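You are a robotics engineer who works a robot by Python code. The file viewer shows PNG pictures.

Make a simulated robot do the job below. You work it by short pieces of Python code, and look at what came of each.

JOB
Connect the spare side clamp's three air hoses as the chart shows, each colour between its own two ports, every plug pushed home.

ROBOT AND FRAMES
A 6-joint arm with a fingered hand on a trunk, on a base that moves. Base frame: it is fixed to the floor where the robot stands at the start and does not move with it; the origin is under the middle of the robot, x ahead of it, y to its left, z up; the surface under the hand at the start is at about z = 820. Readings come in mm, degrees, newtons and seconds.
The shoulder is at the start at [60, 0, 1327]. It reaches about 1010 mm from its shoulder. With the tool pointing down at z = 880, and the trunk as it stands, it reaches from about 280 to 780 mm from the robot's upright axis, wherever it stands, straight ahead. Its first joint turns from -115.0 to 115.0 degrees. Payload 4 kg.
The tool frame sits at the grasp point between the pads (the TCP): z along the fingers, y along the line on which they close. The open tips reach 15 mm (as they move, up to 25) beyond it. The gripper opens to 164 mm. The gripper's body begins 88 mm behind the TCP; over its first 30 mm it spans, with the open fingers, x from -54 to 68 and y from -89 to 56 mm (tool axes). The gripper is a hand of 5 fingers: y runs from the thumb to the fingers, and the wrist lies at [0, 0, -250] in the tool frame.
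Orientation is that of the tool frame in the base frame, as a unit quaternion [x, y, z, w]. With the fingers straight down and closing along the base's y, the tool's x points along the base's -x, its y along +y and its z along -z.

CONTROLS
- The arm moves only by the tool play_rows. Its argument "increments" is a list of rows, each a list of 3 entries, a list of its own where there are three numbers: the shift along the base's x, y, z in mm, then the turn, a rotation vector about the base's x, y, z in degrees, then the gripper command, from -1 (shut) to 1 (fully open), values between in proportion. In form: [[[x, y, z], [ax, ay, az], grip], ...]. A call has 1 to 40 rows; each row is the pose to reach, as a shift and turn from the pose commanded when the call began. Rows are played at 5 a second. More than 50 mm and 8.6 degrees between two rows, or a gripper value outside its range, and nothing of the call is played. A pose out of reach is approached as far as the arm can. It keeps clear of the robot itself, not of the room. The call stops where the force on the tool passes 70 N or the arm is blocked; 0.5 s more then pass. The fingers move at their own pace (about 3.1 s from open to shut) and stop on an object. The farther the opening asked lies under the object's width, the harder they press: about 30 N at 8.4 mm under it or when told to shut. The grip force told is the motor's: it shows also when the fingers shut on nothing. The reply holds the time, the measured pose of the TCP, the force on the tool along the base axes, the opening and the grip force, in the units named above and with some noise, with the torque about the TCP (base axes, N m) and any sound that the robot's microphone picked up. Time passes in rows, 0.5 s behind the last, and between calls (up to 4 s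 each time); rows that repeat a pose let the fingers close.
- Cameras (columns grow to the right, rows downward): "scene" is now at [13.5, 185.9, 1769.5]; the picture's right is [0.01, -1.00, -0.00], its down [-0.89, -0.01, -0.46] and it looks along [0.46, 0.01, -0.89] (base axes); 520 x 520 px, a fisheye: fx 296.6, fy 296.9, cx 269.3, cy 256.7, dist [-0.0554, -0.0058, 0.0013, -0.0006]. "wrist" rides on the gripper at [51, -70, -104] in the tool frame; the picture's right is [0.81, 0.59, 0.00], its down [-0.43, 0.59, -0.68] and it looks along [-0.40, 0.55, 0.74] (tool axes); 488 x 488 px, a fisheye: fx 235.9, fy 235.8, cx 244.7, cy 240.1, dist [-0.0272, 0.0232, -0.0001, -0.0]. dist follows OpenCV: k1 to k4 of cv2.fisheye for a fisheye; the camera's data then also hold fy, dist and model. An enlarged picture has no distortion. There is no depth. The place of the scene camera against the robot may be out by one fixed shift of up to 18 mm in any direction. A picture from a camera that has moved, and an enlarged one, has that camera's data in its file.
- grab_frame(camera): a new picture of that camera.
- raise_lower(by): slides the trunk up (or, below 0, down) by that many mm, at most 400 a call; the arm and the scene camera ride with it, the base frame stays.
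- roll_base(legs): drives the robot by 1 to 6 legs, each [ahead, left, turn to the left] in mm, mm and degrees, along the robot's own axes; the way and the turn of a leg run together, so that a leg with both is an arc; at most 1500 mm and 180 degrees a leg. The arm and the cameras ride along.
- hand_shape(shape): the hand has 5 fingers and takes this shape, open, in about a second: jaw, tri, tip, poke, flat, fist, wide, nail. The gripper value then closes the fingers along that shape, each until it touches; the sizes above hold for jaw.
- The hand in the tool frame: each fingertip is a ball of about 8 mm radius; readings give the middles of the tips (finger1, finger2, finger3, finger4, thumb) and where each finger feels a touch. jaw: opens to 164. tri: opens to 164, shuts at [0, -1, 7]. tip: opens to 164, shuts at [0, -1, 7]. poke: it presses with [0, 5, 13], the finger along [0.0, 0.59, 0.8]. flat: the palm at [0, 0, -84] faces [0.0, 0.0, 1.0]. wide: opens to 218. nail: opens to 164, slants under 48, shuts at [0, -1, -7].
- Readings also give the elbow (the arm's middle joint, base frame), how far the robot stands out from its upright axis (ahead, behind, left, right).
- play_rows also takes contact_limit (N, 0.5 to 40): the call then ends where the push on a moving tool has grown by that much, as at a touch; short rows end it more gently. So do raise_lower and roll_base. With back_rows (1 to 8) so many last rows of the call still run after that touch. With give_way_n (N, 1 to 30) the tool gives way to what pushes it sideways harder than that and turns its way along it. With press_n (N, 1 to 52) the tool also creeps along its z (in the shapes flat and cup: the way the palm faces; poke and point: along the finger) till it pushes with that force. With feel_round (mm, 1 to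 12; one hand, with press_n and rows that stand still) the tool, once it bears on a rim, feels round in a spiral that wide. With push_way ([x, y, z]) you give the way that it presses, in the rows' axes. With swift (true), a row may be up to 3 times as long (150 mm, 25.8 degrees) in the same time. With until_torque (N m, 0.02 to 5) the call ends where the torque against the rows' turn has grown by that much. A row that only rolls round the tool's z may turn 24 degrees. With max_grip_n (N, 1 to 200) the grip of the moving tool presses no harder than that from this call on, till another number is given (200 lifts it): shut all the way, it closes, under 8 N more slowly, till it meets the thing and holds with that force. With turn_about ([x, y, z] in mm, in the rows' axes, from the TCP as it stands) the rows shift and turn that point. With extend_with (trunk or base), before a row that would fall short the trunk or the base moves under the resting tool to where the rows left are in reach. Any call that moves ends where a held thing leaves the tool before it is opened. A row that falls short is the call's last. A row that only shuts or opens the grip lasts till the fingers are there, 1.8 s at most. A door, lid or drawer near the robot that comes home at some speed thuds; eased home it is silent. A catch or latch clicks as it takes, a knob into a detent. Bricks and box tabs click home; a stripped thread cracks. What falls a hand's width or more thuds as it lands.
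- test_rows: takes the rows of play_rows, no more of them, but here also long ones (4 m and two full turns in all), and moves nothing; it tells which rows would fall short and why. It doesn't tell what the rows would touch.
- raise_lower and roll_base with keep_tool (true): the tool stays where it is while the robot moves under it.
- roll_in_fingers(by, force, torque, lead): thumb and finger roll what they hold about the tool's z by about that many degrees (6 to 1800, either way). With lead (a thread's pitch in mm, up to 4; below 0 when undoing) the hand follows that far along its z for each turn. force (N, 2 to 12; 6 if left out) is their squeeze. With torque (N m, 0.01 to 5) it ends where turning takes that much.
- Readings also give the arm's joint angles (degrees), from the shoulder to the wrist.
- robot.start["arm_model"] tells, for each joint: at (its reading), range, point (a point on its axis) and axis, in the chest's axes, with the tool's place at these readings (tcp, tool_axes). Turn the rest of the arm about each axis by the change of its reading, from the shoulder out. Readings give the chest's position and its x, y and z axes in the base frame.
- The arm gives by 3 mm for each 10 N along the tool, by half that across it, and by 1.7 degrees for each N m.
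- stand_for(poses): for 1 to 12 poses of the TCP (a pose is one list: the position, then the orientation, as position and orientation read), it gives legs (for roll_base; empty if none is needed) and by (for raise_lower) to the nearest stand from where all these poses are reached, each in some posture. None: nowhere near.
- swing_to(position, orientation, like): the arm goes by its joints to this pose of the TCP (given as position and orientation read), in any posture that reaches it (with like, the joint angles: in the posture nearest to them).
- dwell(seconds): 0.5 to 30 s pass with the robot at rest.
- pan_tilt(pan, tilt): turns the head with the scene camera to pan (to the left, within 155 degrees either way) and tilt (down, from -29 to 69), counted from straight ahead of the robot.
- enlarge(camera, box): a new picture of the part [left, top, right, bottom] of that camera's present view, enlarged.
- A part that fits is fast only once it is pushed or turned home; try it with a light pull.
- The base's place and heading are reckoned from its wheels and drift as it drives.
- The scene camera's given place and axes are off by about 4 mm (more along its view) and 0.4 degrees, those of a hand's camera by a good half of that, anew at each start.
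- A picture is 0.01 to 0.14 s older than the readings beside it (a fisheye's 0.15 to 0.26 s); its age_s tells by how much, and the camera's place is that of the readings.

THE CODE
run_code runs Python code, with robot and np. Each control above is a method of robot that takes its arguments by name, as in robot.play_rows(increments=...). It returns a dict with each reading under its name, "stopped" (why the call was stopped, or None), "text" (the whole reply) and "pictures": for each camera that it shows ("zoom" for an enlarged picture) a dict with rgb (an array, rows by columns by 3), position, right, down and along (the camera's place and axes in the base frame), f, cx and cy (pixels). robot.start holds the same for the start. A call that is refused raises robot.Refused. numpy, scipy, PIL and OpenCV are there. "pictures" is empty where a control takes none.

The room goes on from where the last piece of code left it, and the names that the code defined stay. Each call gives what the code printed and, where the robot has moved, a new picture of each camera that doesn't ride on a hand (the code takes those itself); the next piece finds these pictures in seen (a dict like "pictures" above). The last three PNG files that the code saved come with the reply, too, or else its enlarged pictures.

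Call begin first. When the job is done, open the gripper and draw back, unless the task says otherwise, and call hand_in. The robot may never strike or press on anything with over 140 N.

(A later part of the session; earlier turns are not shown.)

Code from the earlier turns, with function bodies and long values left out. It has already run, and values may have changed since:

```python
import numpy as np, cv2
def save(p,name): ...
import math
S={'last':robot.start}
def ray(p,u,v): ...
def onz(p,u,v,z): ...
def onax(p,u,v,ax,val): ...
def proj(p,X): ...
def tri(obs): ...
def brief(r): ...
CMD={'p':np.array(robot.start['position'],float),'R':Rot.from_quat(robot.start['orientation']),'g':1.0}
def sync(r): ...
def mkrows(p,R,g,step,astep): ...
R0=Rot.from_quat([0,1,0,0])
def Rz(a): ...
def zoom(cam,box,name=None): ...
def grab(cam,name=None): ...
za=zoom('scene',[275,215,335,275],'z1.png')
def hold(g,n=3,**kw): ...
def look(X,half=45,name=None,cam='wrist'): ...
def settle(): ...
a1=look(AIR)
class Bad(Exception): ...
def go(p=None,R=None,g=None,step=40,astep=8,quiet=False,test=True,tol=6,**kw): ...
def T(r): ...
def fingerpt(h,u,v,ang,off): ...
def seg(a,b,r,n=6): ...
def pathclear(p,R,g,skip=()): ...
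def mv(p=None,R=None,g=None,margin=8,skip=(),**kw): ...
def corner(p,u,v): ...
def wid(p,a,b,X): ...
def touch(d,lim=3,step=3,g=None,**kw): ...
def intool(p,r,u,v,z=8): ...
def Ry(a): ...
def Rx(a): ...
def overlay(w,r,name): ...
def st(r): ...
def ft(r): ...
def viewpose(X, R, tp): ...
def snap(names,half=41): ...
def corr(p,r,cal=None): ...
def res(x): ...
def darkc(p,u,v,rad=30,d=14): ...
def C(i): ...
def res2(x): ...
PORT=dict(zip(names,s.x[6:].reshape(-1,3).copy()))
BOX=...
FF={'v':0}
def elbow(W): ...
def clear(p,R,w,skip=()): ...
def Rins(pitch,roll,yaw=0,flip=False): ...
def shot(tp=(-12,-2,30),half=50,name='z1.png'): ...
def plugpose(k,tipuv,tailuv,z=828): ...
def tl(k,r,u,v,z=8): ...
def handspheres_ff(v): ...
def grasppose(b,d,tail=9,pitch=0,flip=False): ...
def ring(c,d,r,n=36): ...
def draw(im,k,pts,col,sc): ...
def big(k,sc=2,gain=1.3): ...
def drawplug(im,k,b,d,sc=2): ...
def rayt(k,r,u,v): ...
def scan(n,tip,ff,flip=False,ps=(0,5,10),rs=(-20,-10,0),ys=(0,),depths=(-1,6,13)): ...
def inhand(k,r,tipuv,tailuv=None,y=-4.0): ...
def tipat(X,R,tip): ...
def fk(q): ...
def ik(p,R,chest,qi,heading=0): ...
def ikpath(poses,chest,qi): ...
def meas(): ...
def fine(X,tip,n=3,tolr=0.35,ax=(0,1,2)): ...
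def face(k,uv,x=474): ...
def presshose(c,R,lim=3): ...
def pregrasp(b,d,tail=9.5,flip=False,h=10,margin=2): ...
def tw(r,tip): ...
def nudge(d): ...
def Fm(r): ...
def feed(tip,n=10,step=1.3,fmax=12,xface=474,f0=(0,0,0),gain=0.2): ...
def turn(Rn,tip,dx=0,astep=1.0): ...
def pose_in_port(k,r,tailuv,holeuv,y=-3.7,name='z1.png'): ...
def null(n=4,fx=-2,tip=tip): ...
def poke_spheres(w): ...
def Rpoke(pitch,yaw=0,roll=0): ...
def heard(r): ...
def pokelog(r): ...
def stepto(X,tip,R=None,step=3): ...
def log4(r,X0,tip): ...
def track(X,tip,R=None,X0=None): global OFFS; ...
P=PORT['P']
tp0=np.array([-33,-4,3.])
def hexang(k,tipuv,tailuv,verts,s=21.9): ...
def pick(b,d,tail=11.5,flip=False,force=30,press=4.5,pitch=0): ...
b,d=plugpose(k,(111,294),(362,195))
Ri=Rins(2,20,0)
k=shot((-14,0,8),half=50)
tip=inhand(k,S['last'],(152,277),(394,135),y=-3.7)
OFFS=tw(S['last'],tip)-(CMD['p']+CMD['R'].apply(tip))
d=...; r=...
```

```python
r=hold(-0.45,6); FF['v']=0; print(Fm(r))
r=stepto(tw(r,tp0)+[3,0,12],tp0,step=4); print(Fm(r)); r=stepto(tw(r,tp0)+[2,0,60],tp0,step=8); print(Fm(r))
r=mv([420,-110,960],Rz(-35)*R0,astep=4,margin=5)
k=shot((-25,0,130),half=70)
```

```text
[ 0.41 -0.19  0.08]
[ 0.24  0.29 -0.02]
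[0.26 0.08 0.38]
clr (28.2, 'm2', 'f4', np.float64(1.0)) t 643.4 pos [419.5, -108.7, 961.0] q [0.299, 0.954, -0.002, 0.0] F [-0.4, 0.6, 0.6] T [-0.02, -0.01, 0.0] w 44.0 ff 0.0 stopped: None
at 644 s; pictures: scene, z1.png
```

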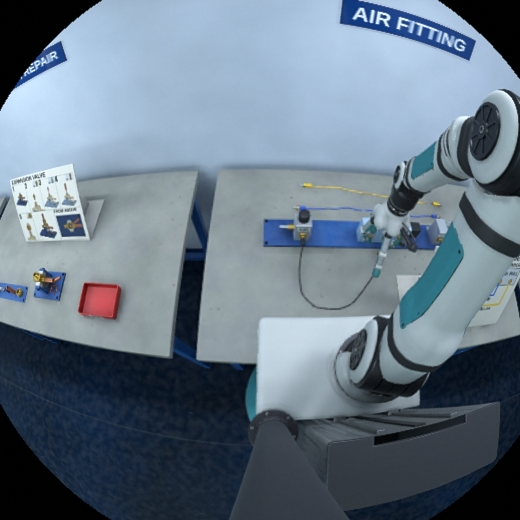

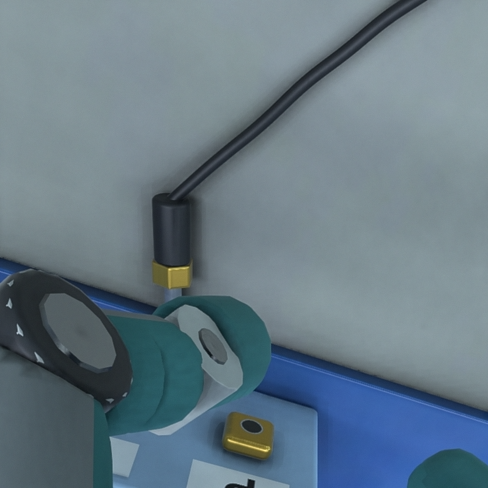

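```python
hp=[onz(k,u,v,823) for u,v in [(240,141),(300,85)]]; print(hp,onz(k,172,200,828))
c=hp[0]
r=mv([400,-125,930],Rz(-35)*R0)
r=robot.raise_lower(by=45,keep_tool=True); sync(r)
r=mv([c[0],c[1],900],Rz(-45)*R0)
presshose(c,Rz(-45)*R0)
r=go(CMD['p']+[-35,70,0],step=8,quiet=True); r=go(CMD['p']+[-40,30,0],step=8); 
r=go(CMD['p']+[0,0,30],g=-0.45,step=8)
r=mv([362,-55,875],Rz(-40)*R0,step=20)
k=shot((-10,0,47),half=70)
```

```text
[array([ 396.45, -145.88,  823.  ]), array([ 374.42, -131.82,  823.  ])] [ 421.11 -163.5   828.  ]
clr (18.9, 'm2', 'f4', np.float64(0.75)) t 644.7 pos [398.7, -125.2, 929.7] q [0.302, 0.953, 0.002, -0.002] F [-0.3, -1.2, 0.1] T [0.0, 0.03, -0.03] w 44.6 ff 0.0 stopped: None
clr (18.7, 'valve', 'f4', np.float64(0.5)) t 646.9 pos [396.0, -143.5, 901.7] q [0.382, 0.924, -0.001, 0.002] F [0.2, 1.1, -0.1] T [-0.03, 0.05, -0.01] w 44.6 ff 0.0 stopped: None
clr (14.2, 'portP', 'f3', np.float64(1.0)) t 648.0 pos [397.5, -144.9, 858.9] q [0.381, 0.924, 0.0, 0.003] F [0.4, 0.1, -0.3] T [0.02, 0.02, 0.01] w 9.4 ff 4.9 stopped: None
t 652.8 pos [396.4, -146.8, 835.8] q [0.383, 0.924, -0.001, 0.004] F [0.5, -0.5, -0.5] T [0.02, 0.01, 0.01] w 5.8 ff 0.1 stopped: stopped in row 12: the force on the tool changed by as much as was asked; the commanded pose now lies on the row's line, as far along as the tool got
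time: 653.1 | position: [396.5, -146.8, 835.6] | orientation: [0.383, 0.924, -0.001, 0.004] | force: [0.0, -0.6, 2.6] | torque: [0.0, -0.01, 0.01] | gripper_width: 5.8 | finger_force: 0.0 | shape: tri | fingertips: [[111.2, -35.9, -9.3], [6.5, 8.8, 7.2], [-6.4, 8.6, 7.1], [-111.0, -36.5, -8.6], [0.1, -11.0, 6.9]] | touch: [-, -, [-3.0, 9.6, 14.1], -, [5.0, -11.8, 16.2]] | 
t 657.2 pos [320.7, -46.7, 836.5] q [0.382, 0.924, -0.001, 0.002] F [1.7, -0.7, 1.0] T [0.01, -0.02, -0.02] w 6.6 ff 0.0 stopped: None
Traceback (most recent call last):
  File "code112", line 9, in <module>
    r=go(CMD['p']+[0,0,30],g=-0.45,step=8)
  File "code13", line 9, in go
    if 'every row is in reach' not in t: raise Bad(t)
                                         ^^^^^^^^^^^^
Bad: would fall short: row 4 (row 4: joint 3 at its end (1 is at the shoulder); short by 9.0 mm and 0.0 degrees; the last pose is in reach with the trunk moved by 50.0 mm; with extend_with the robot looks for a place from which the rows are in reach)
fingertips at the last pose, as now bent (base frame): [[217.0, 7.0, 875.0], [323.0, -35.0, 859.0], [333.0, -45.0, 859.0], [375.0, -150.0, 875.0], [313.0, -55.0, 859.0]]
at 657 s; pictures: scene
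```

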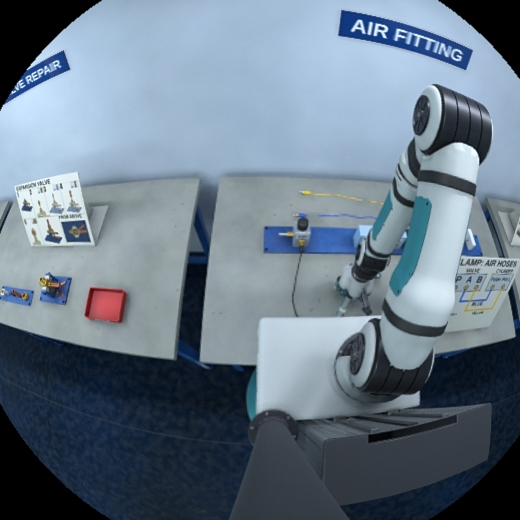

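```python
r=go(CMD['p']+[0,0,14],g=-0.45,step=5)
r=mv([358,-58,875],Rz(-40)*R0,step=15,margin=3)
k=shot((-10,0,47),half=70)
```

```text
t 658.2 pos [321.4, -45.7, 848.6] q [0.382, 0.924, 0.0, 0.001] F [0.0, -0.5, 0.0] T [-0.02, 0.03, -0.01] w 44.6 ff 0.1 stopped: None
clr (17.8, 'table', 'f2', np.float64(0.2)) t 659.4 pos [358.9, -57.6, 875.0] q [0.342, 0.94, -0.001, 0.0] F [0.5, 0.4, 0.9] T [-0.01, 0.02, -0.03] w 45.9 ff 0.0 stopped: None
at 660 s; pictures: scene, z1.png
```

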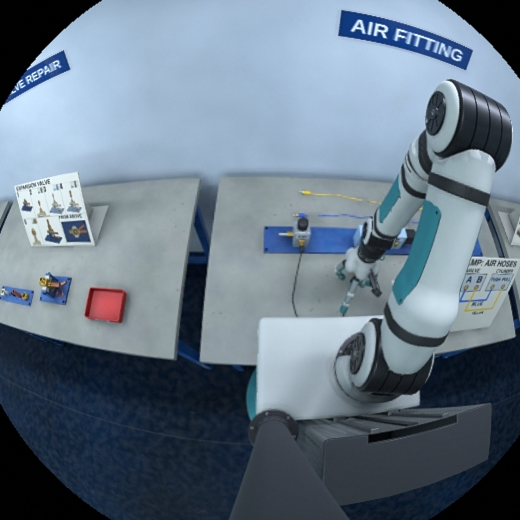

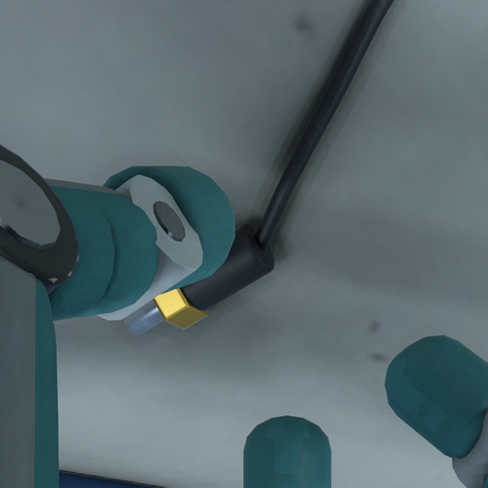

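```python
b,d=plugpose(k,(133,325),(261,245))
pg,Rg=grasppose(b,d,tail=11.5)
r=mv([pg[0],pg[1],885],Rg,step=15)
r=robot.hand_shape(shape='nail'); r=hold(-0.62,14,max_grip_n=5); st(r)
r=go([pg[0],pg[1],842],Rg,step=10); 
k=shot((-12,-2,14)); 
```

```text
tip [391.   -91.72 828.  ] tail [359.43 -64.55 828.  ] len 41.6 dir -40.7
clr (36.8, 'portA', 'f4', np.float64(1.0)) t 660.8 pos [370.0, -69.4, 884.6] q [0.346, 0.938, 0.002, -0.002] F [-0.1, 0.1, 0.3] T [-0.06, 0.02, 0.01] w 45.9 ff 0.0 stopped: None
time: 667.1 | position: [369.9, -69.0, 884.9] | orientation: [0.346, 0.938, 0.002, -0.002] | force: [0.1, -0.4, 0.2] | mean force: [0.0, 0.02, 0.02] | torque: [0.0, -0.02, -0.02] | gripper_width: 31.4 | finger_force: 0.0 | shape: nail | fingertips: [[113.3, -36.6, -10.6], [13.6, 18.9, -8.0], [-13.9, 18.3, -6.6], [-111.0, -36.5, -8.6], [0.2, -24.1, -7.5]] | 
t 668.6 pos [371.2, -68.6, 843.1] q [0.346, 0.938, 0.002, -0.002] F [0.5, -0.6, 0.1] T [0.01, 0.01, 0.03] w 31.4 ff 0.1 stopped: None
at 669 s; pictures: scene, z1.png
```

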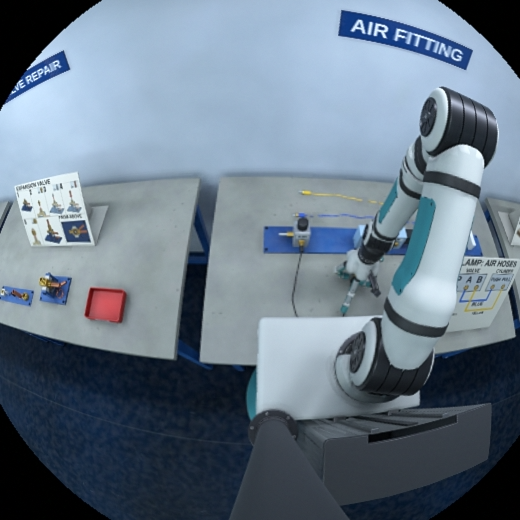

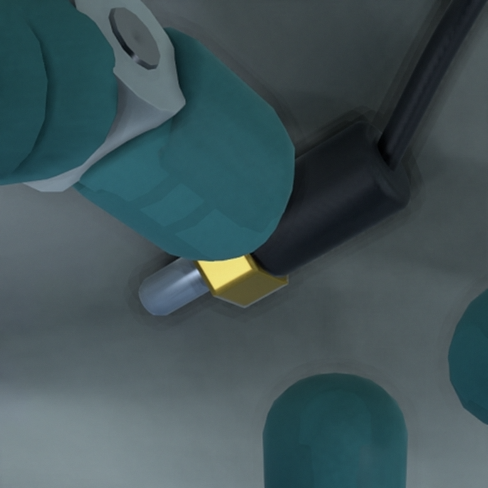

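```python
b,d=plugpose(k,(151,301),(384,161))
pg,Rg=grasppose(b,d,tail=11.5)
r=go([pg[0],pg[1],829],Rg,step=5,quiet=True); e=pg-np.array(r['position']); r=nudge([e[0]*.8,e[1]*.8,0])
r=touch([0,0,-12],lim=2.5,step=0.8); r=hold(-0.62,3,press_n=3); sync(r); CMD['R']=Rg; st(r)
r=hold(-1,9,max_grip_n=5,press_n=3); sync(r); CMD['R']=Rg; st(r)
r=go(CMD['p']+[0,0,28],step=7,quiet=True)
k=shot((-12,-2,-6)); st(S['last']); w=grab('wrist'); overlay(w,S['last'],'w.png')
```

```text
tip [392.74 -91.66 828.  ] tail [360.72 -64.49 828.  ] len 42.0 dir -40.3
t 673.8 pos [371.8, -70.1, 819.8] q [0.346, 0.938, 0.002, -0.002] F [0.6, 0.4, 1.2] T [-0.02, -0.02, 0.01] w 31.4 ff 0.1 stopped: stopped in row 13: the force on the tool changed by as much as was asked; the commanded pose now lies on the row's line, as far along as the tool got
time: 674.6 | position: [371.9, -70.3, 819.3] | orientation: [0.346, 0.938, 0.002, -0.002] | force: [-0.5, -0.9, 1.9] | mean force: [0.13, 0.19, 2.43] | torque: [0.0, -0.03, -0.01] | gripper_width: 31.6 | finger_force: 0.0 | shape: nail | fingertips: [[113.3, -36.6, -10.6], [13.6, 18.9, -8.0], [-13.6, 19.6, -8.3], [-111.0, -36.5, -8.6], [0.0, -22.7, -8.2]] | touch: [-, -, [-14.0, 18.9, 0.5], -, [-0.1, -22.9, 0.0]] | 
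time: 676.6 | position: [371.4, -69.7, 821.3] | orientation: [0.346, 0.938, 0.001, -0.003] | force: [-0.4, -0.5, 6.6] | mean force: [0.14, 0.08, 4.13] | torque: [-0.21, 0.11, 0.02] | gripper_width: 13.6 | finger_force: 5.0 | shape: nail | fingertips: [[106.7, -33.9, -5.7], [8.1, 12.0, -7.5], [-8.4, 10.9, -8.1], [-106.6, -33.9, -5.2], [0.8, -13.7, -7.8]] | touch: [[106.1, -34.0, 2.1], [8.4, 5.8, -7.8], [-8.8, 5.1, -7.0], [-107.4, -34.7, 1.5], [1.1, -8.4, -6.8]] | 
time: 678.4 | position: [370.8, -70.1, 847.4] | orientation: [0.346, 0.938, 0.002, -0.002] | force: [-0.6, 0.3, -0.4] | mean force: [-0.29, -0.18, -0.59] | torque: [0.01, 0.0, 0.02] | gripper_width: 13.1 | finger_force: 5.5 | shape: nail | fingertips: [[101.5, -32.6, -1.4], [8.1, 12.0, -7.5], [-8.4, 10.9, -8.1], [-102.2, -33.4, -2.3], [0.8, -13.7, -7.8]] | touch: [-, [8.5, 6.7, -6.9], [-10.1, 5.3, -7.1], -, [-0.2, -8.2, -7.6]] |
at 678 s; pictures: scene, z1.png, w.png
```

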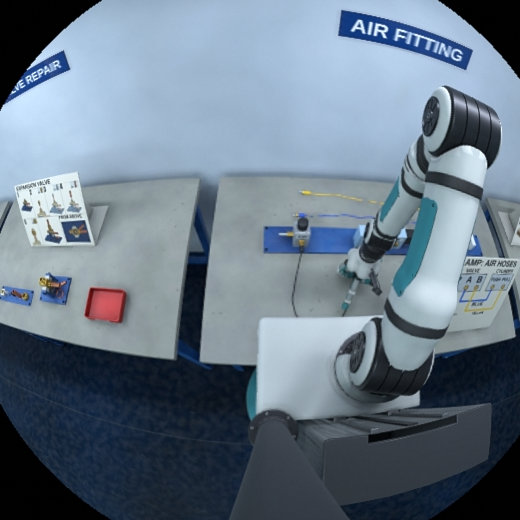

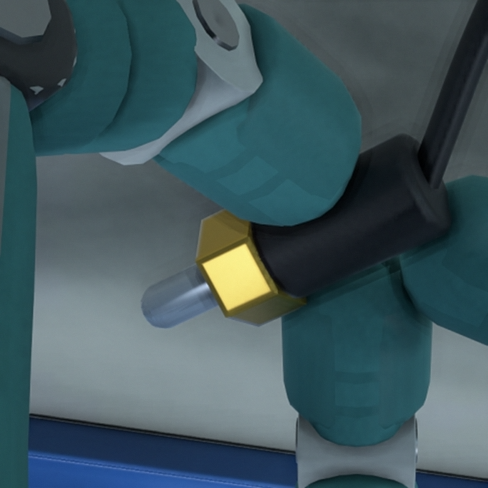

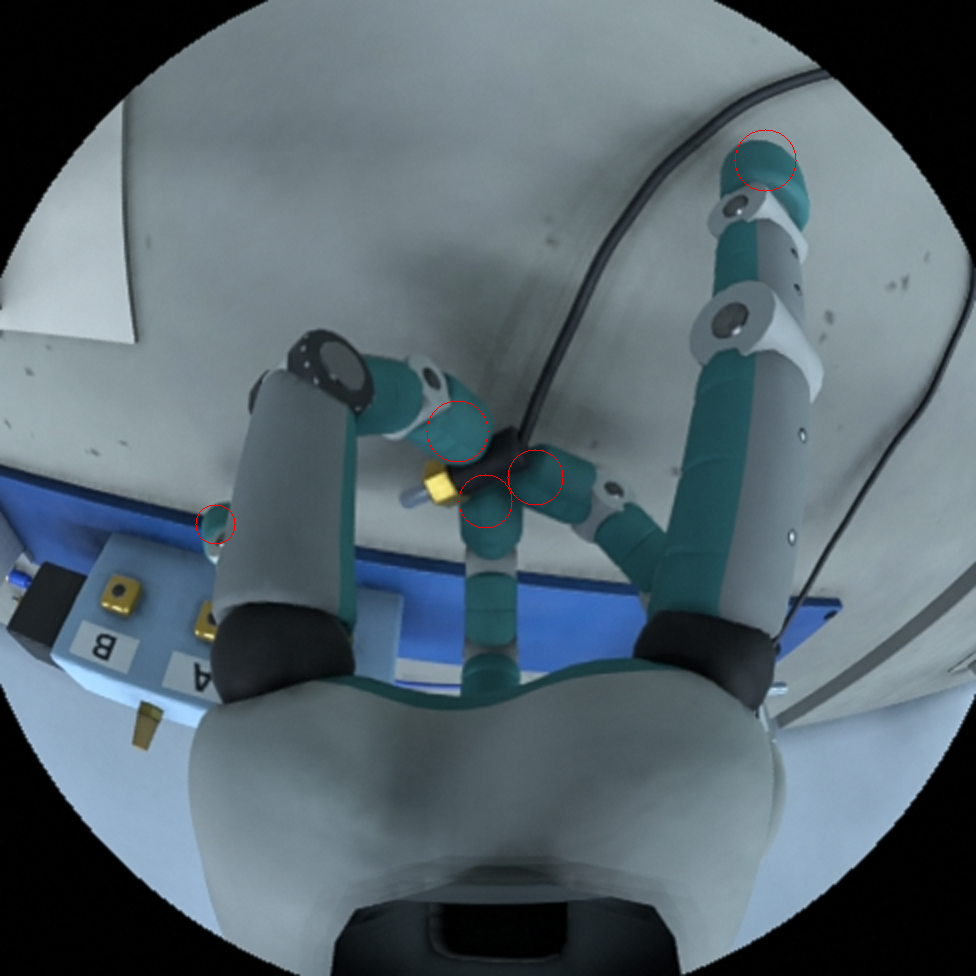

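```python
r=go(CMD['p']+[0,0,-8],step=7,quiet=True)
def wiggle(n=3):
    rows=[]
    for i in range(n): rows+=[[[6,6,3],[0,0,3],-1],[[12,0,6],[0,0,0],-1],[[6,-6,3],[0,0,-3],-1],[[0,0,0],[0,0,0],-1]]*3
    r=robot.play_rows(increments=rows[:36]); S['last']=r
    if r['stopped']: print(r['text']); sync(r); raise Bad('stop')
    return r
def off(r):
    tc=r.get('touch'); f=r['fingertips']; print('t',r['time'],'w',r['gripper_width'],'ff',r['finger_force'],'tips',[f[j] for j in (1,2,4)],'touch',[tc[j] for j in (1,2,4)] if tc else None,'f4',f[3])
ims=[]
for m in (15,15,25,25,25):
    hold(-1,2,max_grip_n=m); r=wiggle(); off(r); ims.append(shot((-12,-2,-6),name=None)['rgb'])
save(np.vstack([np.hstack(ims[:3]),np.hstack(ims[3:]+[ims[0]*0])]),'z1.png')
```

```text
t 687.5 w 12.8 ff 14.8 tips [[8.0, 11.1, -7.5], [-7.2, 10.9, -8.1], [0.2, -13.4, -8.4]] touch [[7.3, 5.0, -8.3], [-8.5, 4.9, -6.5], [0.7, -8.9, -7.7]] f4 [-89.2, -29.5, 5.1]
t 696.2 w 12.7 ff 15.0 tips [[8.3, 10.2, -8.2], [-7.2, 10.9, -8.1], [0.2, -13.4, -8.4]] touch [[8.0, 5.1, -7.4], [-9.0, 5.2, -6.8], [-0.3, -8.7, -8.4]] f4 [-89.2, -29.5, 5.1]
t 705.1 w 12.1 ff 23.9 tips [[6.9, 9.0, -8.1], [-6.8, 8.7, -9.0], [0.2, -12.4, -8.9]] touch [[7.4, 6.5, -8.4], [-7.4, 4.3, -7.3], [0.5, -7.9, -7.5]] f4 [-88.9, -29.1, 4.8]
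t 713.9 w 11.5 ff 24.6 tips [[8.1, 10.2, -8.2], [-7.3, 8.3, -8.5], [0.2, -12.4, -8.9]] touch [[8.0, 5.6, -7.5], [-8.8, 4.1, -6.7], [-0.3, -9.5, -7.3]] f4 [-88.9, -29.1, 4.8]
t 722.6 w 11.5 ff 24.9 tips [[8.1, 10.2, -8.2], [-7.3, 8.3, -8.5], [0.2, -12.4, -8.9]] touch [[6.8, 5.3, -6.7], [-8.1, 4.6, -6.1], [0.4, -9.1, -8.2]] f4 [-88.9, -29.1, 4.8]
at 723 s; pictures: scene, z1.png
```

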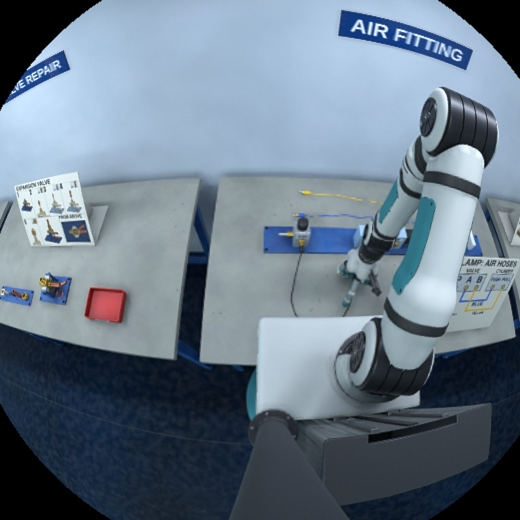

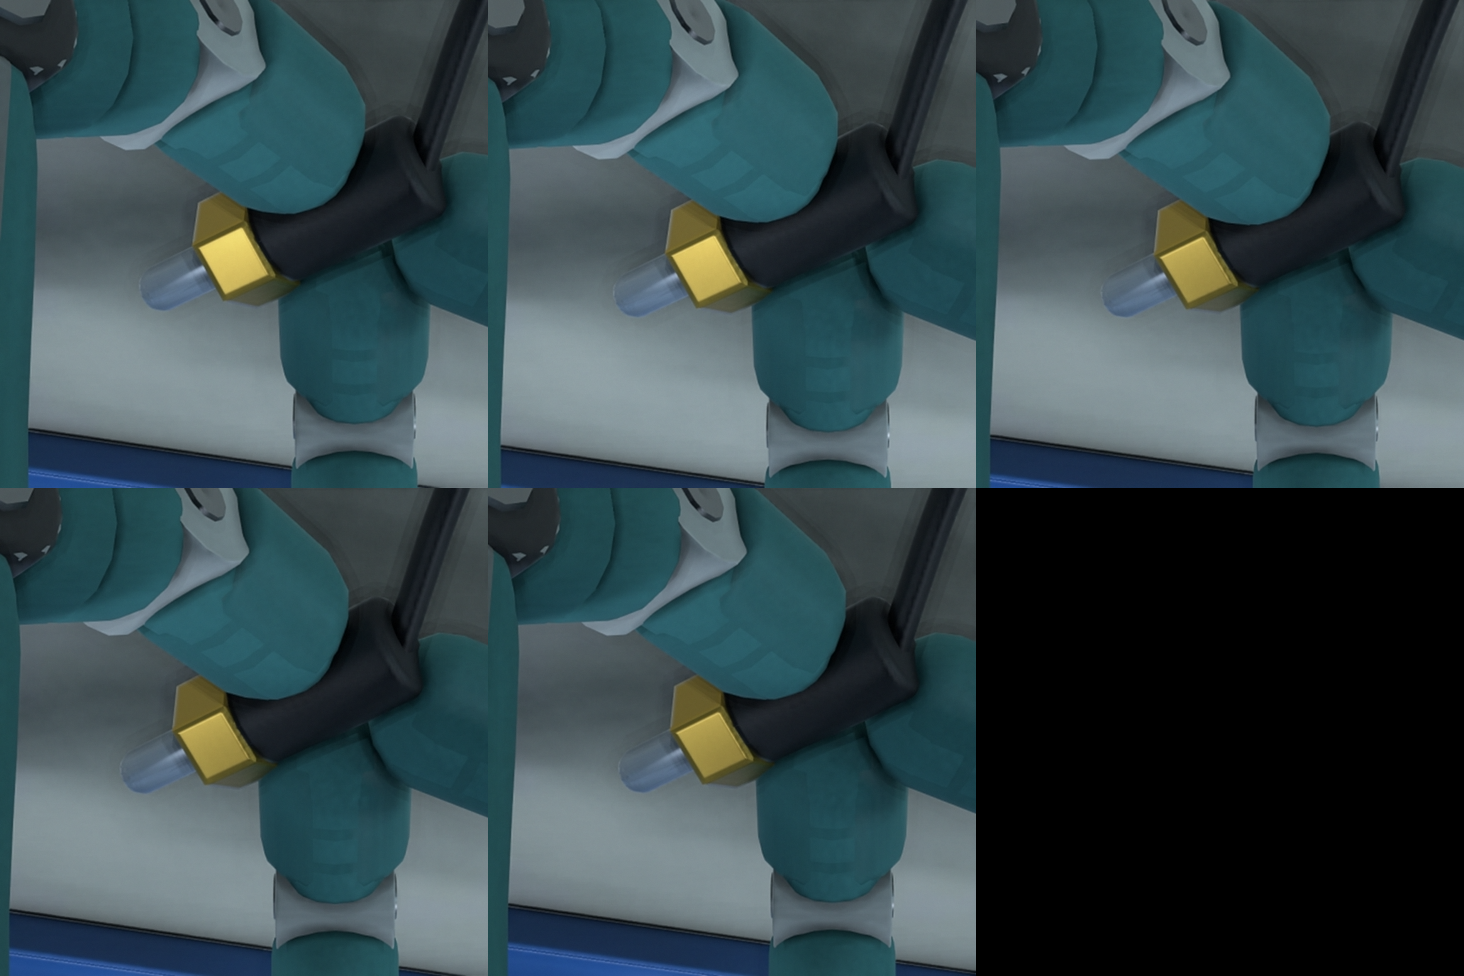

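```python
p_=CMD['p'].copy(); R_=CMD['R']
r=go(p_+[15,10,14],R_,step=10,quiet=True); p_=CMD['p'].copy()
ims=[]
for i in range(3):
    go(p_,Rz(-15)*Rx(-15)*R0,astep=3,quiet=True); r=wiggle(); off(r)
    go(p_,R_,astep=3,quiet=True); r=wiggle(); off(r); ims.append(shot((-12,-2,-6),name=None)['rgb'])
save(np.hstack(ims),'z1.png')
```

```text
t 735.2 w 11.4 ff 25.1 tips [[8.1, 10.2, -8.2], [-7.3, 8.3, -8.5], [0.1, -12.8, -8.3]] touch [[8.4, 5.4, -7.7], [-8.1, 4.4, -6.3], [0.2, -9.2, -8.1]] f4 [-88.9, -29.1, 4.8]
t 745.4 w 11.2 ff 25.5 tips [[8.1, 10.2, -8.2], [-7.3, 8.3, -8.5], [0.1, -12.8, -8.3]] touch [[7.6, 4.8, -7.2], [-7.5, 4.3, -5.8], [-0.5, -8.5, -7.5]] f4 [-88.9, -29.1, 4.8]
t 756.1 w 11.2 ff 25.0 tips [[8.1, 10.2, -8.2], [-7.3, 8.3, -8.5], [0.1, -12.8, -8.3]] touch [[8.2, 4.6, -5.7], [-7.5, 3.9, -4.4], [0.1, -9.0, -8.6]] f4 [-88.9, -29.1, 4.8]
t 766.5 w 11.2 ff 24.8 tips [[7.6, 9.7, -8.1], [-7.3, 8.3, -8.5], [0.1, -12.8, -8.3]] touch [[7.0, 3.5, -5.4], [-7.4, 4.0, -4.7], [0.3, -8.5, -7.7]] f4 [-88.9, -29.1, 4.8]
t 777.2 w 11.3 ff 25.2 tips [[7.5, 9.7, -8.3], [-7.3, 8.3, -8.5], [0.1, -12.8, -8.3]] touch [[6.4, 4.0, -6.5], [-8.2, 4.3, -5.1], [0.4, -8.6, -7.9]] f4 [-88.9, -29.1, 4.8]
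t 787.5 w 11.7 ff 25.3 tips [[7.5, 9.7, -8.3], [-7.3, 8.3, -8.5], [-0.4, -13.4, -8.7]] touch [[6.9, 3.7, -5.7], [-8.4, 4.5, -4.8], [0.3, -8.5, -8.1]] f4 [-88.9, -29.1, 4.8]
at 788 s; pictures: scene, z1.png
```

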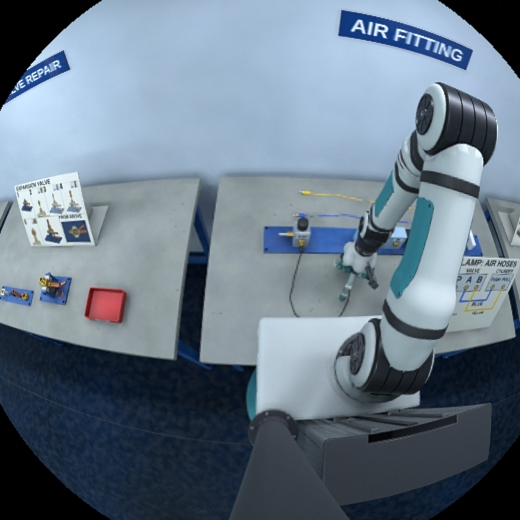

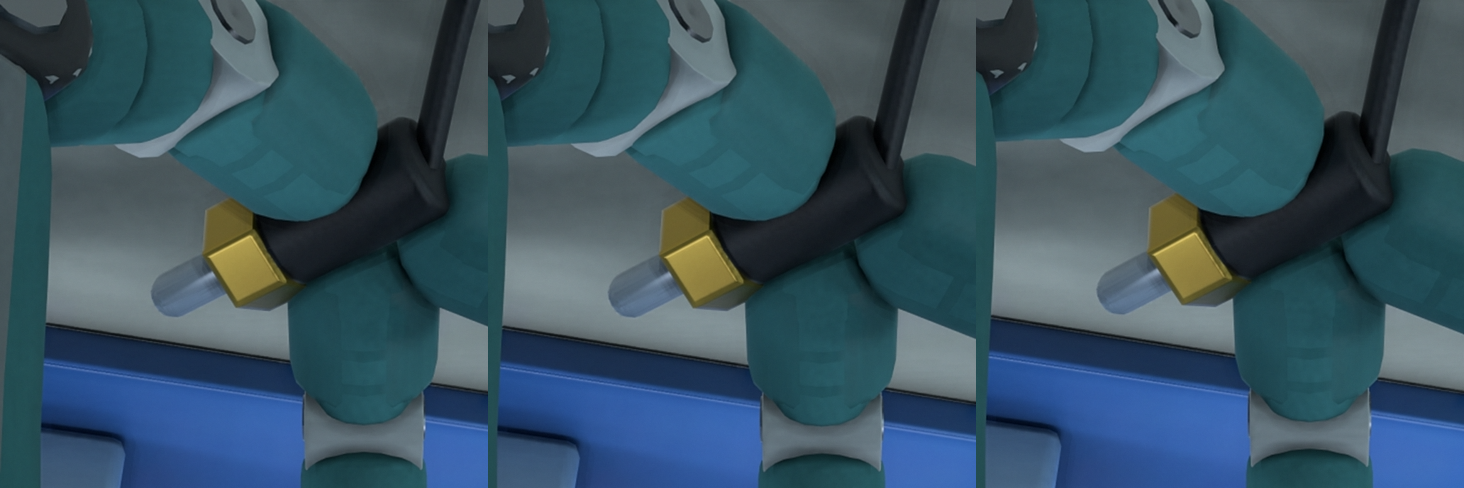

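```python
r=hold(-1,2,max_grip_n=18)
r=mv([400,60,930],Rz(-60)*R0,step=15,margin=3) if False else go([385,20,900],Rz(-60)*R0,step=15)
r=go([380,120,960],Rz(-120)*R0,step=15)
r=settle(); t,R=T(r); w=grab('wrist'); kw_=corr(w,r); overlay(w,r,'w.png')
kk=shot((-12,-2,-6),name='z1.png'); rk=S['last']
ss=look(t+R.apply([-10,0,-15]),half=38,cam='scene',name='z2.png'); off(r)
print([proj(ss,t+R.apply(f)) for f in r['fingertips']])
```

```text
t 790.9 pos [384.5, 19.9, 898.8] q [0.5, 0.866, 0.002, -0.002] F [0.5, 0.6, -0.9] T [0.02, -0.03, 0.02] w 11.5 ff 17.9 stopped: None
t 793.0 pos [381.5, 121.2, 957.1] q [0.866, 0.5, 0.002, 0.0] F [0.1, -0.7, 0.0] T [-0.03, 0.0, 0.03] w 11.5 ff 17.7 stopped: None
t 793.5 w 11.5 ff 18.3 tips [[7.5, 9.7, -8.3], [-7.8, 10.3, -8.6], [-0.4, -12.8, -7.4]] touch [[7.0, 3.6, -5.8], [-7.7, 3.7, -5.3], [0.0, -8.9, -7.0]] f4 [-88.9, -29.1, 4.8]
[array([ 16.48, 230.67]), array([231.  , 234.04]), array([264.28, 249.34]), array([393.24, 430.88]), array([221.66, 285.34])]
at 794 s; pictures: scene, w.png, z1.png, z2.png
```

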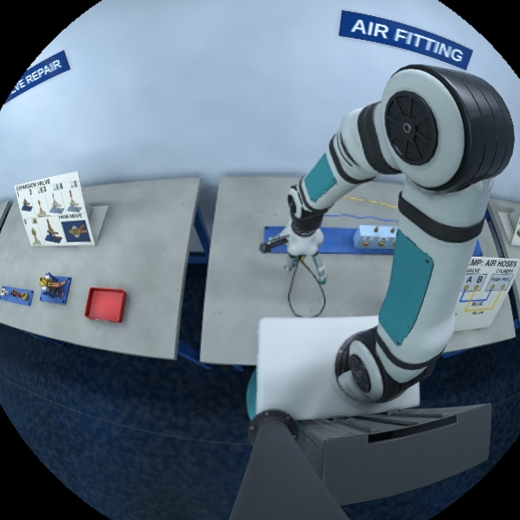

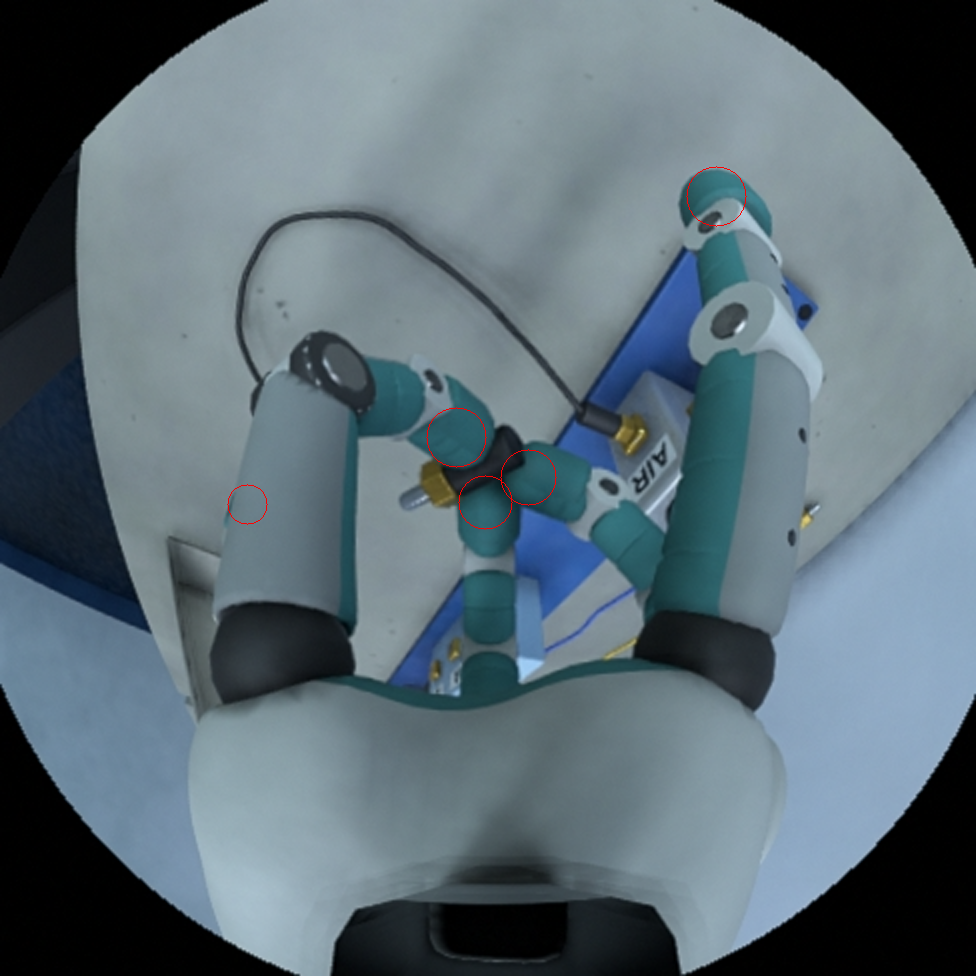

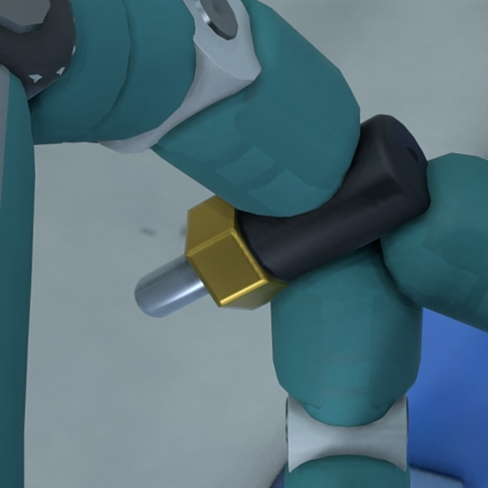

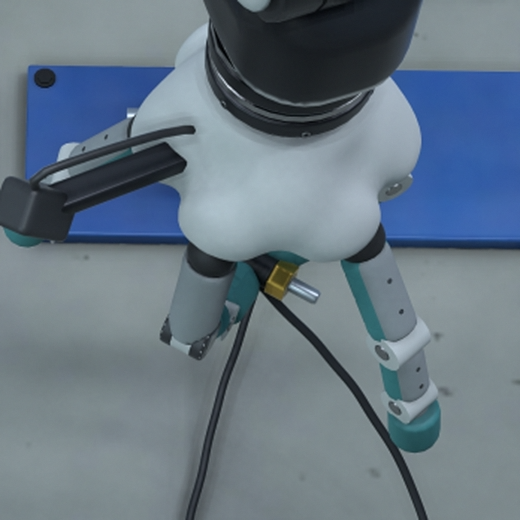

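```python
r=rk; t,R=T(r)
X,e=tri([(kk,148,299),(ss,318-19,297+0)]); print('tip',R.inv().apply(X-t),e)
for y in (-3,-3.7,-4.5): inhand(kk,r,(148,299),(408,152),y=y)
def onplane(k,r,u,v,n,dist):
    o,d=rayt(k,r,u,v); n=np.array(n,float); return o+d*(dist-o@n)/(d@n)
print('thumb mid',onplane(kw_,r,345/2,366/2,[1,0,0],10),'distal',onplane(kw_,r,433/2,379/2,[1,0,0],10))
n2=np.array([math.sin(math.radians(54)),-math.cos(math.radians(54)),0]); X=onplane(kw_,r,607/2,486/2,n2,9.5); print('f2 distal',X,math.hypot(*(X-9.5*n2)[:2]))
n1=np.array([math.sin(math.radians(-18)),-math.cos(math.radians(-18)),0])
for uv in [(729,321),(711,220)]: X=onplane(kw_,r,uv[0]/2,uv[1]/2,n1,10); print('f1',X-10*n1)
```

```text
tip [-29.89  -3.68  -8.01] [0.44, 0.44]
tip [-31.24  -3.    -6.24] tail [10.96 -3.   -5.53] L 42.2 pitch -1.0
tip [-30.41  -3.7   -7.27] tail [11.37 -3.7  -6.57] L 41.8 pitch -1.0
tip [-29.45  -4.5   -8.45] tail [11.85 -4.5  -7.76] L 41.3 pitch -1.0
thumb mid [ 10.   -57.1  -39.58] distal [ 10.   -36.38 -16.45]
f2 distal [ 26.64  20.51 -13.62] 32.25167319801175
f1 [ 70.92 -23.04 -48.27]
f1 [ 83.44 -27.11 -19.01]
at 794 s; pictures: none, as the robot has not moved
```

```python
def handspheres_ff(v):
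    I=lambda a:np.array([np.interp(v,[0,3,6,12],c) for c in zip(*a)])
    return I([(112,-36.5,-10),(103,-33.5,-3),(96,-31,2),(89,-29,5)]),I([(99,-32,-25),(93,-30,-22),(89,-29,-20.5),(84,-27.3,-19)]),I([(80,-26,-50),(76,-24.7,-49),(74,-24,-48.5),(71,-23,-48)])
def nail_spheres(w):
    sp=[];names=[]; e=max(0,w-13)/2
    for nm,ang in [('f2',54),('f3',126),('th',270)]:
        u=np.array([math.cos(math.radians(ang)),math.sin(math.radians(ang)),0]); f=lambda q:u*q[0]+np.array([0,0,q[1]])
        k_=1.0 if nm=='th' else 1.1; zt=np.interp(w,[48,57,100],[-8,-2,7])
        m=(min(55+0.6*e*k_,80),-38-0.2*min(e,30)); dj=(min(33+0.95*e*k_,88),-15+(zt+8)*0.3); tp=(min(13.5+e*k_,91),zt)
        s=seg(f((48,-85)),f(m),9,9)+seg(f(m),f(dj),8.5,6)+seg(f(dj),f(tp),8.3,5); sp+=s; names+=[nm]*len(s)
    tp,dj,mj=handspheres_ff(FF['v'])
    for nm,sx in [('f1',1),('f4',-1)]:
        m=np.array([sx,1,1]); s=seg(m*[46,-15,-85],m*mj,8.5,10)+seg(m*mj,m*dj,8,7)+seg(m*dj,m*tp,8,6); sp+=s; names+=[nm]*len(s)
    s=seg([0,0,-135],[0,0,-140],58,2)+seg([0,0,-170],[0,0,-200],42,3)+seg([0,0,-240],[0,0,-255],50,2); sp+=s; names+=['palm']*len(s)
    s=seg([55,-76,-114],[30,-40,-135],20,4); sp+=s; names+=['cam']*len(s)
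    return np.array(sp),names
handspheres=nail_spheres
def tipN(th,ahead=30.5): return np.array([-ahead*math.cos(math.radians(th)),-1.5,-7+ahead*math.sin(math.radians(th))])
def scanN(n,ths,rs,mis=2,ys=(0,),flip=False,ahead=31.5):
    old=FF['v']
    for yw in ys:
      for th in ths:
        row=[]
        for rl in rs:
            R=Rins(th+mis,rl,yw,flip); tp=tipN(th,ahead); 
            if flip: tp=tp*[-1,1,1]
            o=[]
            for ff,dd in ((0,-2),(15,-2),(15,7)):
                FF['v']=ff; o.append(clear(PORT[n]+[dd,0,0]-R.apply(tp),R,13,('port'+n,))[0])
            row.append('r%d: '%rl+' '.join('%.0f%s/%s'%q for q in o))
        print(n,'yaw',yw,'th',th,' | '.join(row))
    FF['v']=old
for n in ('P','A','B'): scanN(n,(0,10,20,30,40),(10,20,30))
scanN('PULL',(0,5),(-20,-10,0),ys=(0,-3)); scanN('PUSH',(0,5),(0,10,20),ys=(0,3),flip=True); scanN('PUSH',(0,10),(0,15,30))
```

```text
P yaw 0 th 0 r10: -8valve/f4 -16valve/f4 -10valve/f4 | r20: -7valve/f4 -16valve/f4 -10valve/f4 | r30: -5valve/f4 -14valve/f4 -10valve/f4
P yaw 0 th 10 r10: -3m1/f4 -14valve/f4 -10valve/f4 | r20: -0valve/f4 -13valve/f4 -7valve/f4 | r30: 1valve/f4 -13valve/f4 -7valve/f4
P yaw 0 th 20 r10: -4m1/f4 -12valve/f4 -8valve/f4 | r20: 6m1/f4 -11valve/f4 -6valve/f4 | r30: 10valve/f4 -11valve/f4 -5valve/f4
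P yaw 0 th 30 r10: -10table/f1 -12table/f1 -12table/f1 | r20: -1table/f1 -7valve/f4 -4table/f1 | r30: 8table/f1 -5valve/f4 -2valve/f4
P yaw 0 th 40 r10: -26table/f1 -23table/f1 -23table/f1 | r20: -16table/f1 -15table/f1 -15table/f1 | r30: -5table/f1 -6table/f1 -6table/f1
A yaw 0 th 0 r10: -8valve/f4 -16valve/f4 -9valve/f4 | r20: -6valve/f4 -16valve/f4 -9valve/f4 | r30: -7portP/f3 -14valve/f4 -13portP/f3
A yaw 0 th 10 r10: -3m2/f4 -14valve/f4 -10valve/f4 | r20: -0valve/f4 -13valve/f4 -7valve/f4 | r30: -2m1/f4 -13valve/f4 -10portP/f3
A yaw 0 th 20 r10: -4m2/f4 -13valve/f4 -7valve/f4 | r20: 6m2/f4 -11valve/f4 -6valve/f4 | r30: 2m1/f4 -11valve/f4 -5valve/f4
A yaw 0 th 30 r10: -15cbase/f1 -12table/f1 -12table/f1 | r20: -6cbase/f1 -9cbase/f1 -4table/f1 | r30: 3cbase/f1 -5valve/f4 -2valve/f4
A yaw 0 th 40 r10: -26table/f1 -23table/f1 -23table/f1 | r20: -16table/f1 -15table/f1 -15table/f1 | r30: -10cbase/f1 -6table/f1 -6table/f1
B yaw 0 th 0 r10: -7valve/f4 -16valve/f4 -9valve/f4 | r20: -6valve/f4 -16valve/f4 -9valve/f4 | r30: -7portA/f3 -14valve/f4 -13portA/f3
B yaw 0 th 10 r10: -2valve/f4 -14valve/f4 -10valve/f4 | r20: -0valve/f4 -12valve/f4 -7valve/f4 | r30: -2m2/f4 -12valve/f4 -10portA/f3
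B yaw 0 th 20 r10: -20chart/arm -20chart/arm -13chart/arm | r20: 8portA/f3 -11valve/f4 -6valve/f4 | r30: 2m2/f4 -11valve/f4 -4valve/f4
B yaw 0 th 30 r10: -36chart/arm -36chart/arm -34chart/arm | r20: -6cbase/f1 -8cbase/f1 -4table/f1 | r30: 3cbase/f1 -5valve/f4 -1valve/f4
B yaw 0 th 40 r10: -38chart/palm -38chart/palm -40chart/palm | r20: -16table/f1 -15table/f1 -15table/f1 | r30: -10cbase/f1 -5table/f1 -5table/f1
PULL yaw 0 th 0 r-20: 8prod/f4 -5prod/f4 -4cap2/f4 | r-10: 4cap2/f4 -3prod/f4 -3rodF/f3 | r0: -3cap2/f4 -6cap2/f4 -6cap2/f4
PULL yaw 0 th 5 r-20: 9pad/f4 -4prod/f4 -2cap2/f4 | r-10: 6cap2/f4 -2prod/f4 -0cap2/f4 | r0: -0cap2/f4 -4cap2/f4 -4cap2/f4
PULL yaw -3 th 0 r-20: 6prod/f4 -7prod/f4 -2cap2/f4 | r-10: 4rodF/f3 -4prod/f4 -5rodF/f3 | r0: -0cap2/f4 -4cap2/f4 -6rodF/f3
PULL yaw -3 th 5 r-20: 7pad/f4 -5prod/f4 1cap2/f4 | r-10: 7rodF/f3 -3prod/f4 -1rodF/f3 | r0: 2cap2/f4 -3cap2/f4 -3cap2/f4
PUSH yaw 0 th 0 r0: -3cap1/f1 -6cap1/f1 -6cap1/f1 | r10: 4cap1/f1 -2cap1/f1 -2rodF/f2 | r20: 8cap1/f1 -5cap1/f1 -5cap1/f1
PUSH yaw 0 th 5 r0: -1cap1/f1 -5cap1/f1 -5cap1/f1 | r10: 6cap1/f1 -1cap1/f1 -1cap1/f1 | r20: 11cap1/f1 -2cap1/f1 -2cap1/f1
PUSH yaw 3 th 0 r0: -1cap1/f1 -4cap1/f1 -5rodF/f2 | r10: 5rodF/f2 1cap1/f1 -4rodF/f2 | r20: 7rodF/f2 -2cap1/f1 -2cap1/f1
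PUSH yaw 3 th 5 r0: 2cap1/f1 -3cap1/f1 -3cap1/f1 | r10: 8cap1/f1 2cap1/f1 -0rodF/f2 | r20: 10cap1/f2 1cap1/f1 1cap1/f1
PUSH yaw 0 th 0 r0: -7barrel/f4 -16barrel/f4 -12barrel/f4 | r15: -9cap1/f4 -15barrel/f4 -13cap1/f4 | r30: -13cap1/f4 -18cap1/f4 -18cap1/f4
PUSH yaw 0 th 10 r0: -8rodB/f4 -16barrel/f4 -9barrel/f4 | r15: -7cap1/f4 -13barrel/f4 -11cap1/f4 | r30: -7cap1/f4 -16cap1/f4 -16cap1/f4
at 794 s; pictures: none, as the robot has not moved
```

```python
BOX['sup']=[498,518,123,142,860,881]; BOX['rod']=[503,513,142,166,865,876]; BOX['plate'][3]=216
tip=np.array([-30.4,-3.5,-7.3])
for cz in (1230,1190,1150):
    print(cz,[(o[0][3:].tolist(),o[1]) for o in ikpath([(tipat(X,R_,tip),R_) for X,R_ in [([470,160,900],Rins(0,0)),([480,160,880],Rins(0,17)),([490,160,860],Rins(0,33)),([511,160,862],Rins(0,33)),([511,160,872],Rins(0,33)*Ry(-20))]],[1,2,cz],[-20,25,0,135,0,20,-70])])
r=mv([400,150,960],Rz(-50)*R0,step=15)
r=robot.raise_lower(by=1160-S['last']['chest position'][2],keep_tool=True); sync(r)
r=mv([440,185,950],R0,step=15,margin=4)
r=settle(); s1=corr(look([508,150,870],half=41,name='z1.png'),r)
r=mv([450,178,925],Rins(0,33),step=10,astep=3,margin=4)
r=settle(); s2=corr(look([508,150,870],half=41,name='z2.png'),r); off(r); print(r['joint angles'])
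```

```text
1230 [([125.0, 0.0, 22.0, -67.0], 22), ([116.0, -26.0, 34.0, -36.0], 31), ([105.0, -35.0, 50.0, -24.0], 31), ([102.0, -35.0, 51.0, -27.0], 30), ([115.0, -66.0, 42.0, 4.0], 32)]
1190 [([126.0, 0.0, 27.0, -67.0], 21), ([118.0, -24.0, 38.0, -39.0], 29), ([108.0, -34.0, 52.0, -27.0], 29), ([104.0, -34.0, 54.0, -29.0], 27), ([118.0, -63.0, 44.0, -1.0], 29)]
1150 [([127.0, 0.0, 32.0, -67.0], 20), ([119.0, -22.0, 42.0, -42.0], 28), ([109.0, -32.0, 56.0, -29.0], 25), ([106.0, -32.0, 57.0, -31.0], 24), ([120.0, -59.0, 46.0, -6.0], 27)]
clr (64.3, 'knob0', 'f3', np.float64(0.71)) t 796.2 pos [401.5, 150.2, 959.6] q [0.423, 0.906, 0.001, -0.003] F [-0.7, -1.0, 0.9] T [0.03, 0.01, 0.02] w 11.8 ff 18.1 stopped: None
clr (13.1, 'knob0', 'f4', np.float64(0.65)) t 799.8 pos [439.8, 186.2, 949.7] q [-0.006, 1.0, 0.0, 0.0] F [0.5, 0.9, 0.3] T [-0.01, 0.0, 0.0] w 11.8 ff 18.6 stopped: None
clr (43.5, 'knob1', 'f4', np.float64(0.09)) t 803.0 pos [451.6, 176.9, 925.0] q [-0.001, 0.958, -0.286, -0.001] F [-0.1, 0.4, 0.5] T [0.0, -0.04, 0.02] w 11.8 ff 18.1 stopped: None
t 803.7 w 11.8 ff 17.9 tips [[7.5, 9.7, -8.3], [-6.9, 10.4, -8.0], [0.7, -12.9, -9.5]] touch [[4.1, 6.0, -6.0], [-4.4, 6.2, -5.5], [-0.5, -7.7, -7.3]] f4 [-88.9, -29.1, 4.8]
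[-38.5, 33.4, 0.0, 110.0, -28.8, 62.0, -32.1]
at 804 s; pictures: scene, z1.png, z2.png
```

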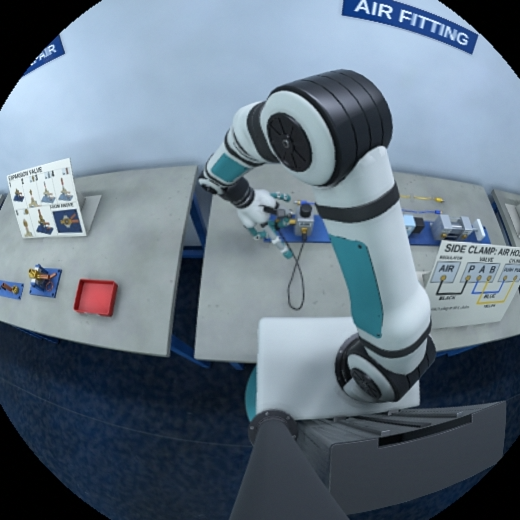

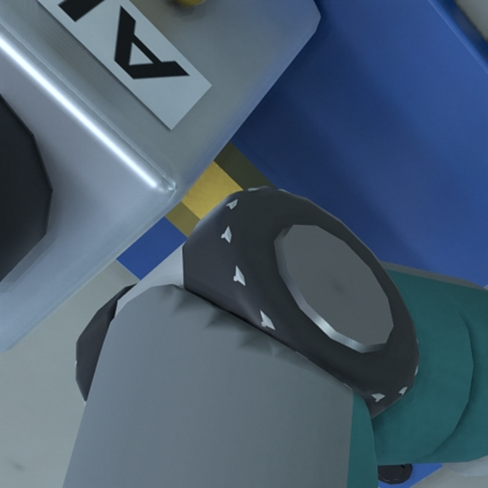

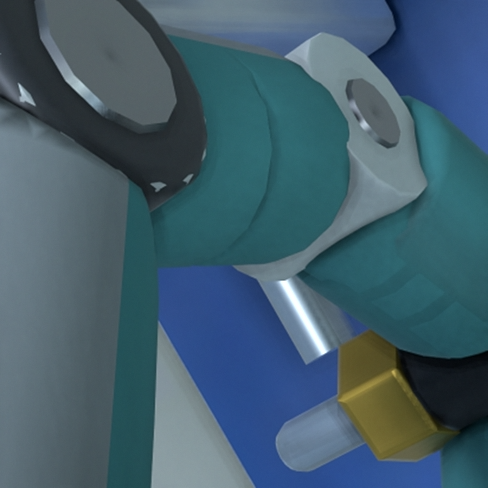

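```python
ra={'position':[387.8,58.6,927.6],'orientation':[0,1,0,0]}
ca=corr(a1,ra); dz=np.array([212,341])-proj(za,PORT['AIR'])
print(tri([(ca,400,437),(s2,326,347)]),tri([(ca,400,437),(za,78-dz[0],284-dz[1])]),tri([(s2,326,347),(za,78-dz[0],284-dz[1])]))
print(onax(ca,400,437,0,508),onax(s2,326,347,0,508),onax(za,78-dz[0],284-dz[1],0,508),onax(za,125-dz[0],284-dz[1],0,508))
k=shot((-12,-2,-6)); 
```

```text
(array([506.26, 167.77, 871.53]), [0.65, 0.65]) (array([505.88, 168.45, 870.75]), [0.25, 0.25]) (array([478.43, 169.56, 920.46]), [0.15, 0.15])
[508.   170.43 869.  ] [508.   167.48 869.76] [508.   168.46 866.41] [508.   143.54 866.98]
at 805 s; pictures: scene, z1.png
```

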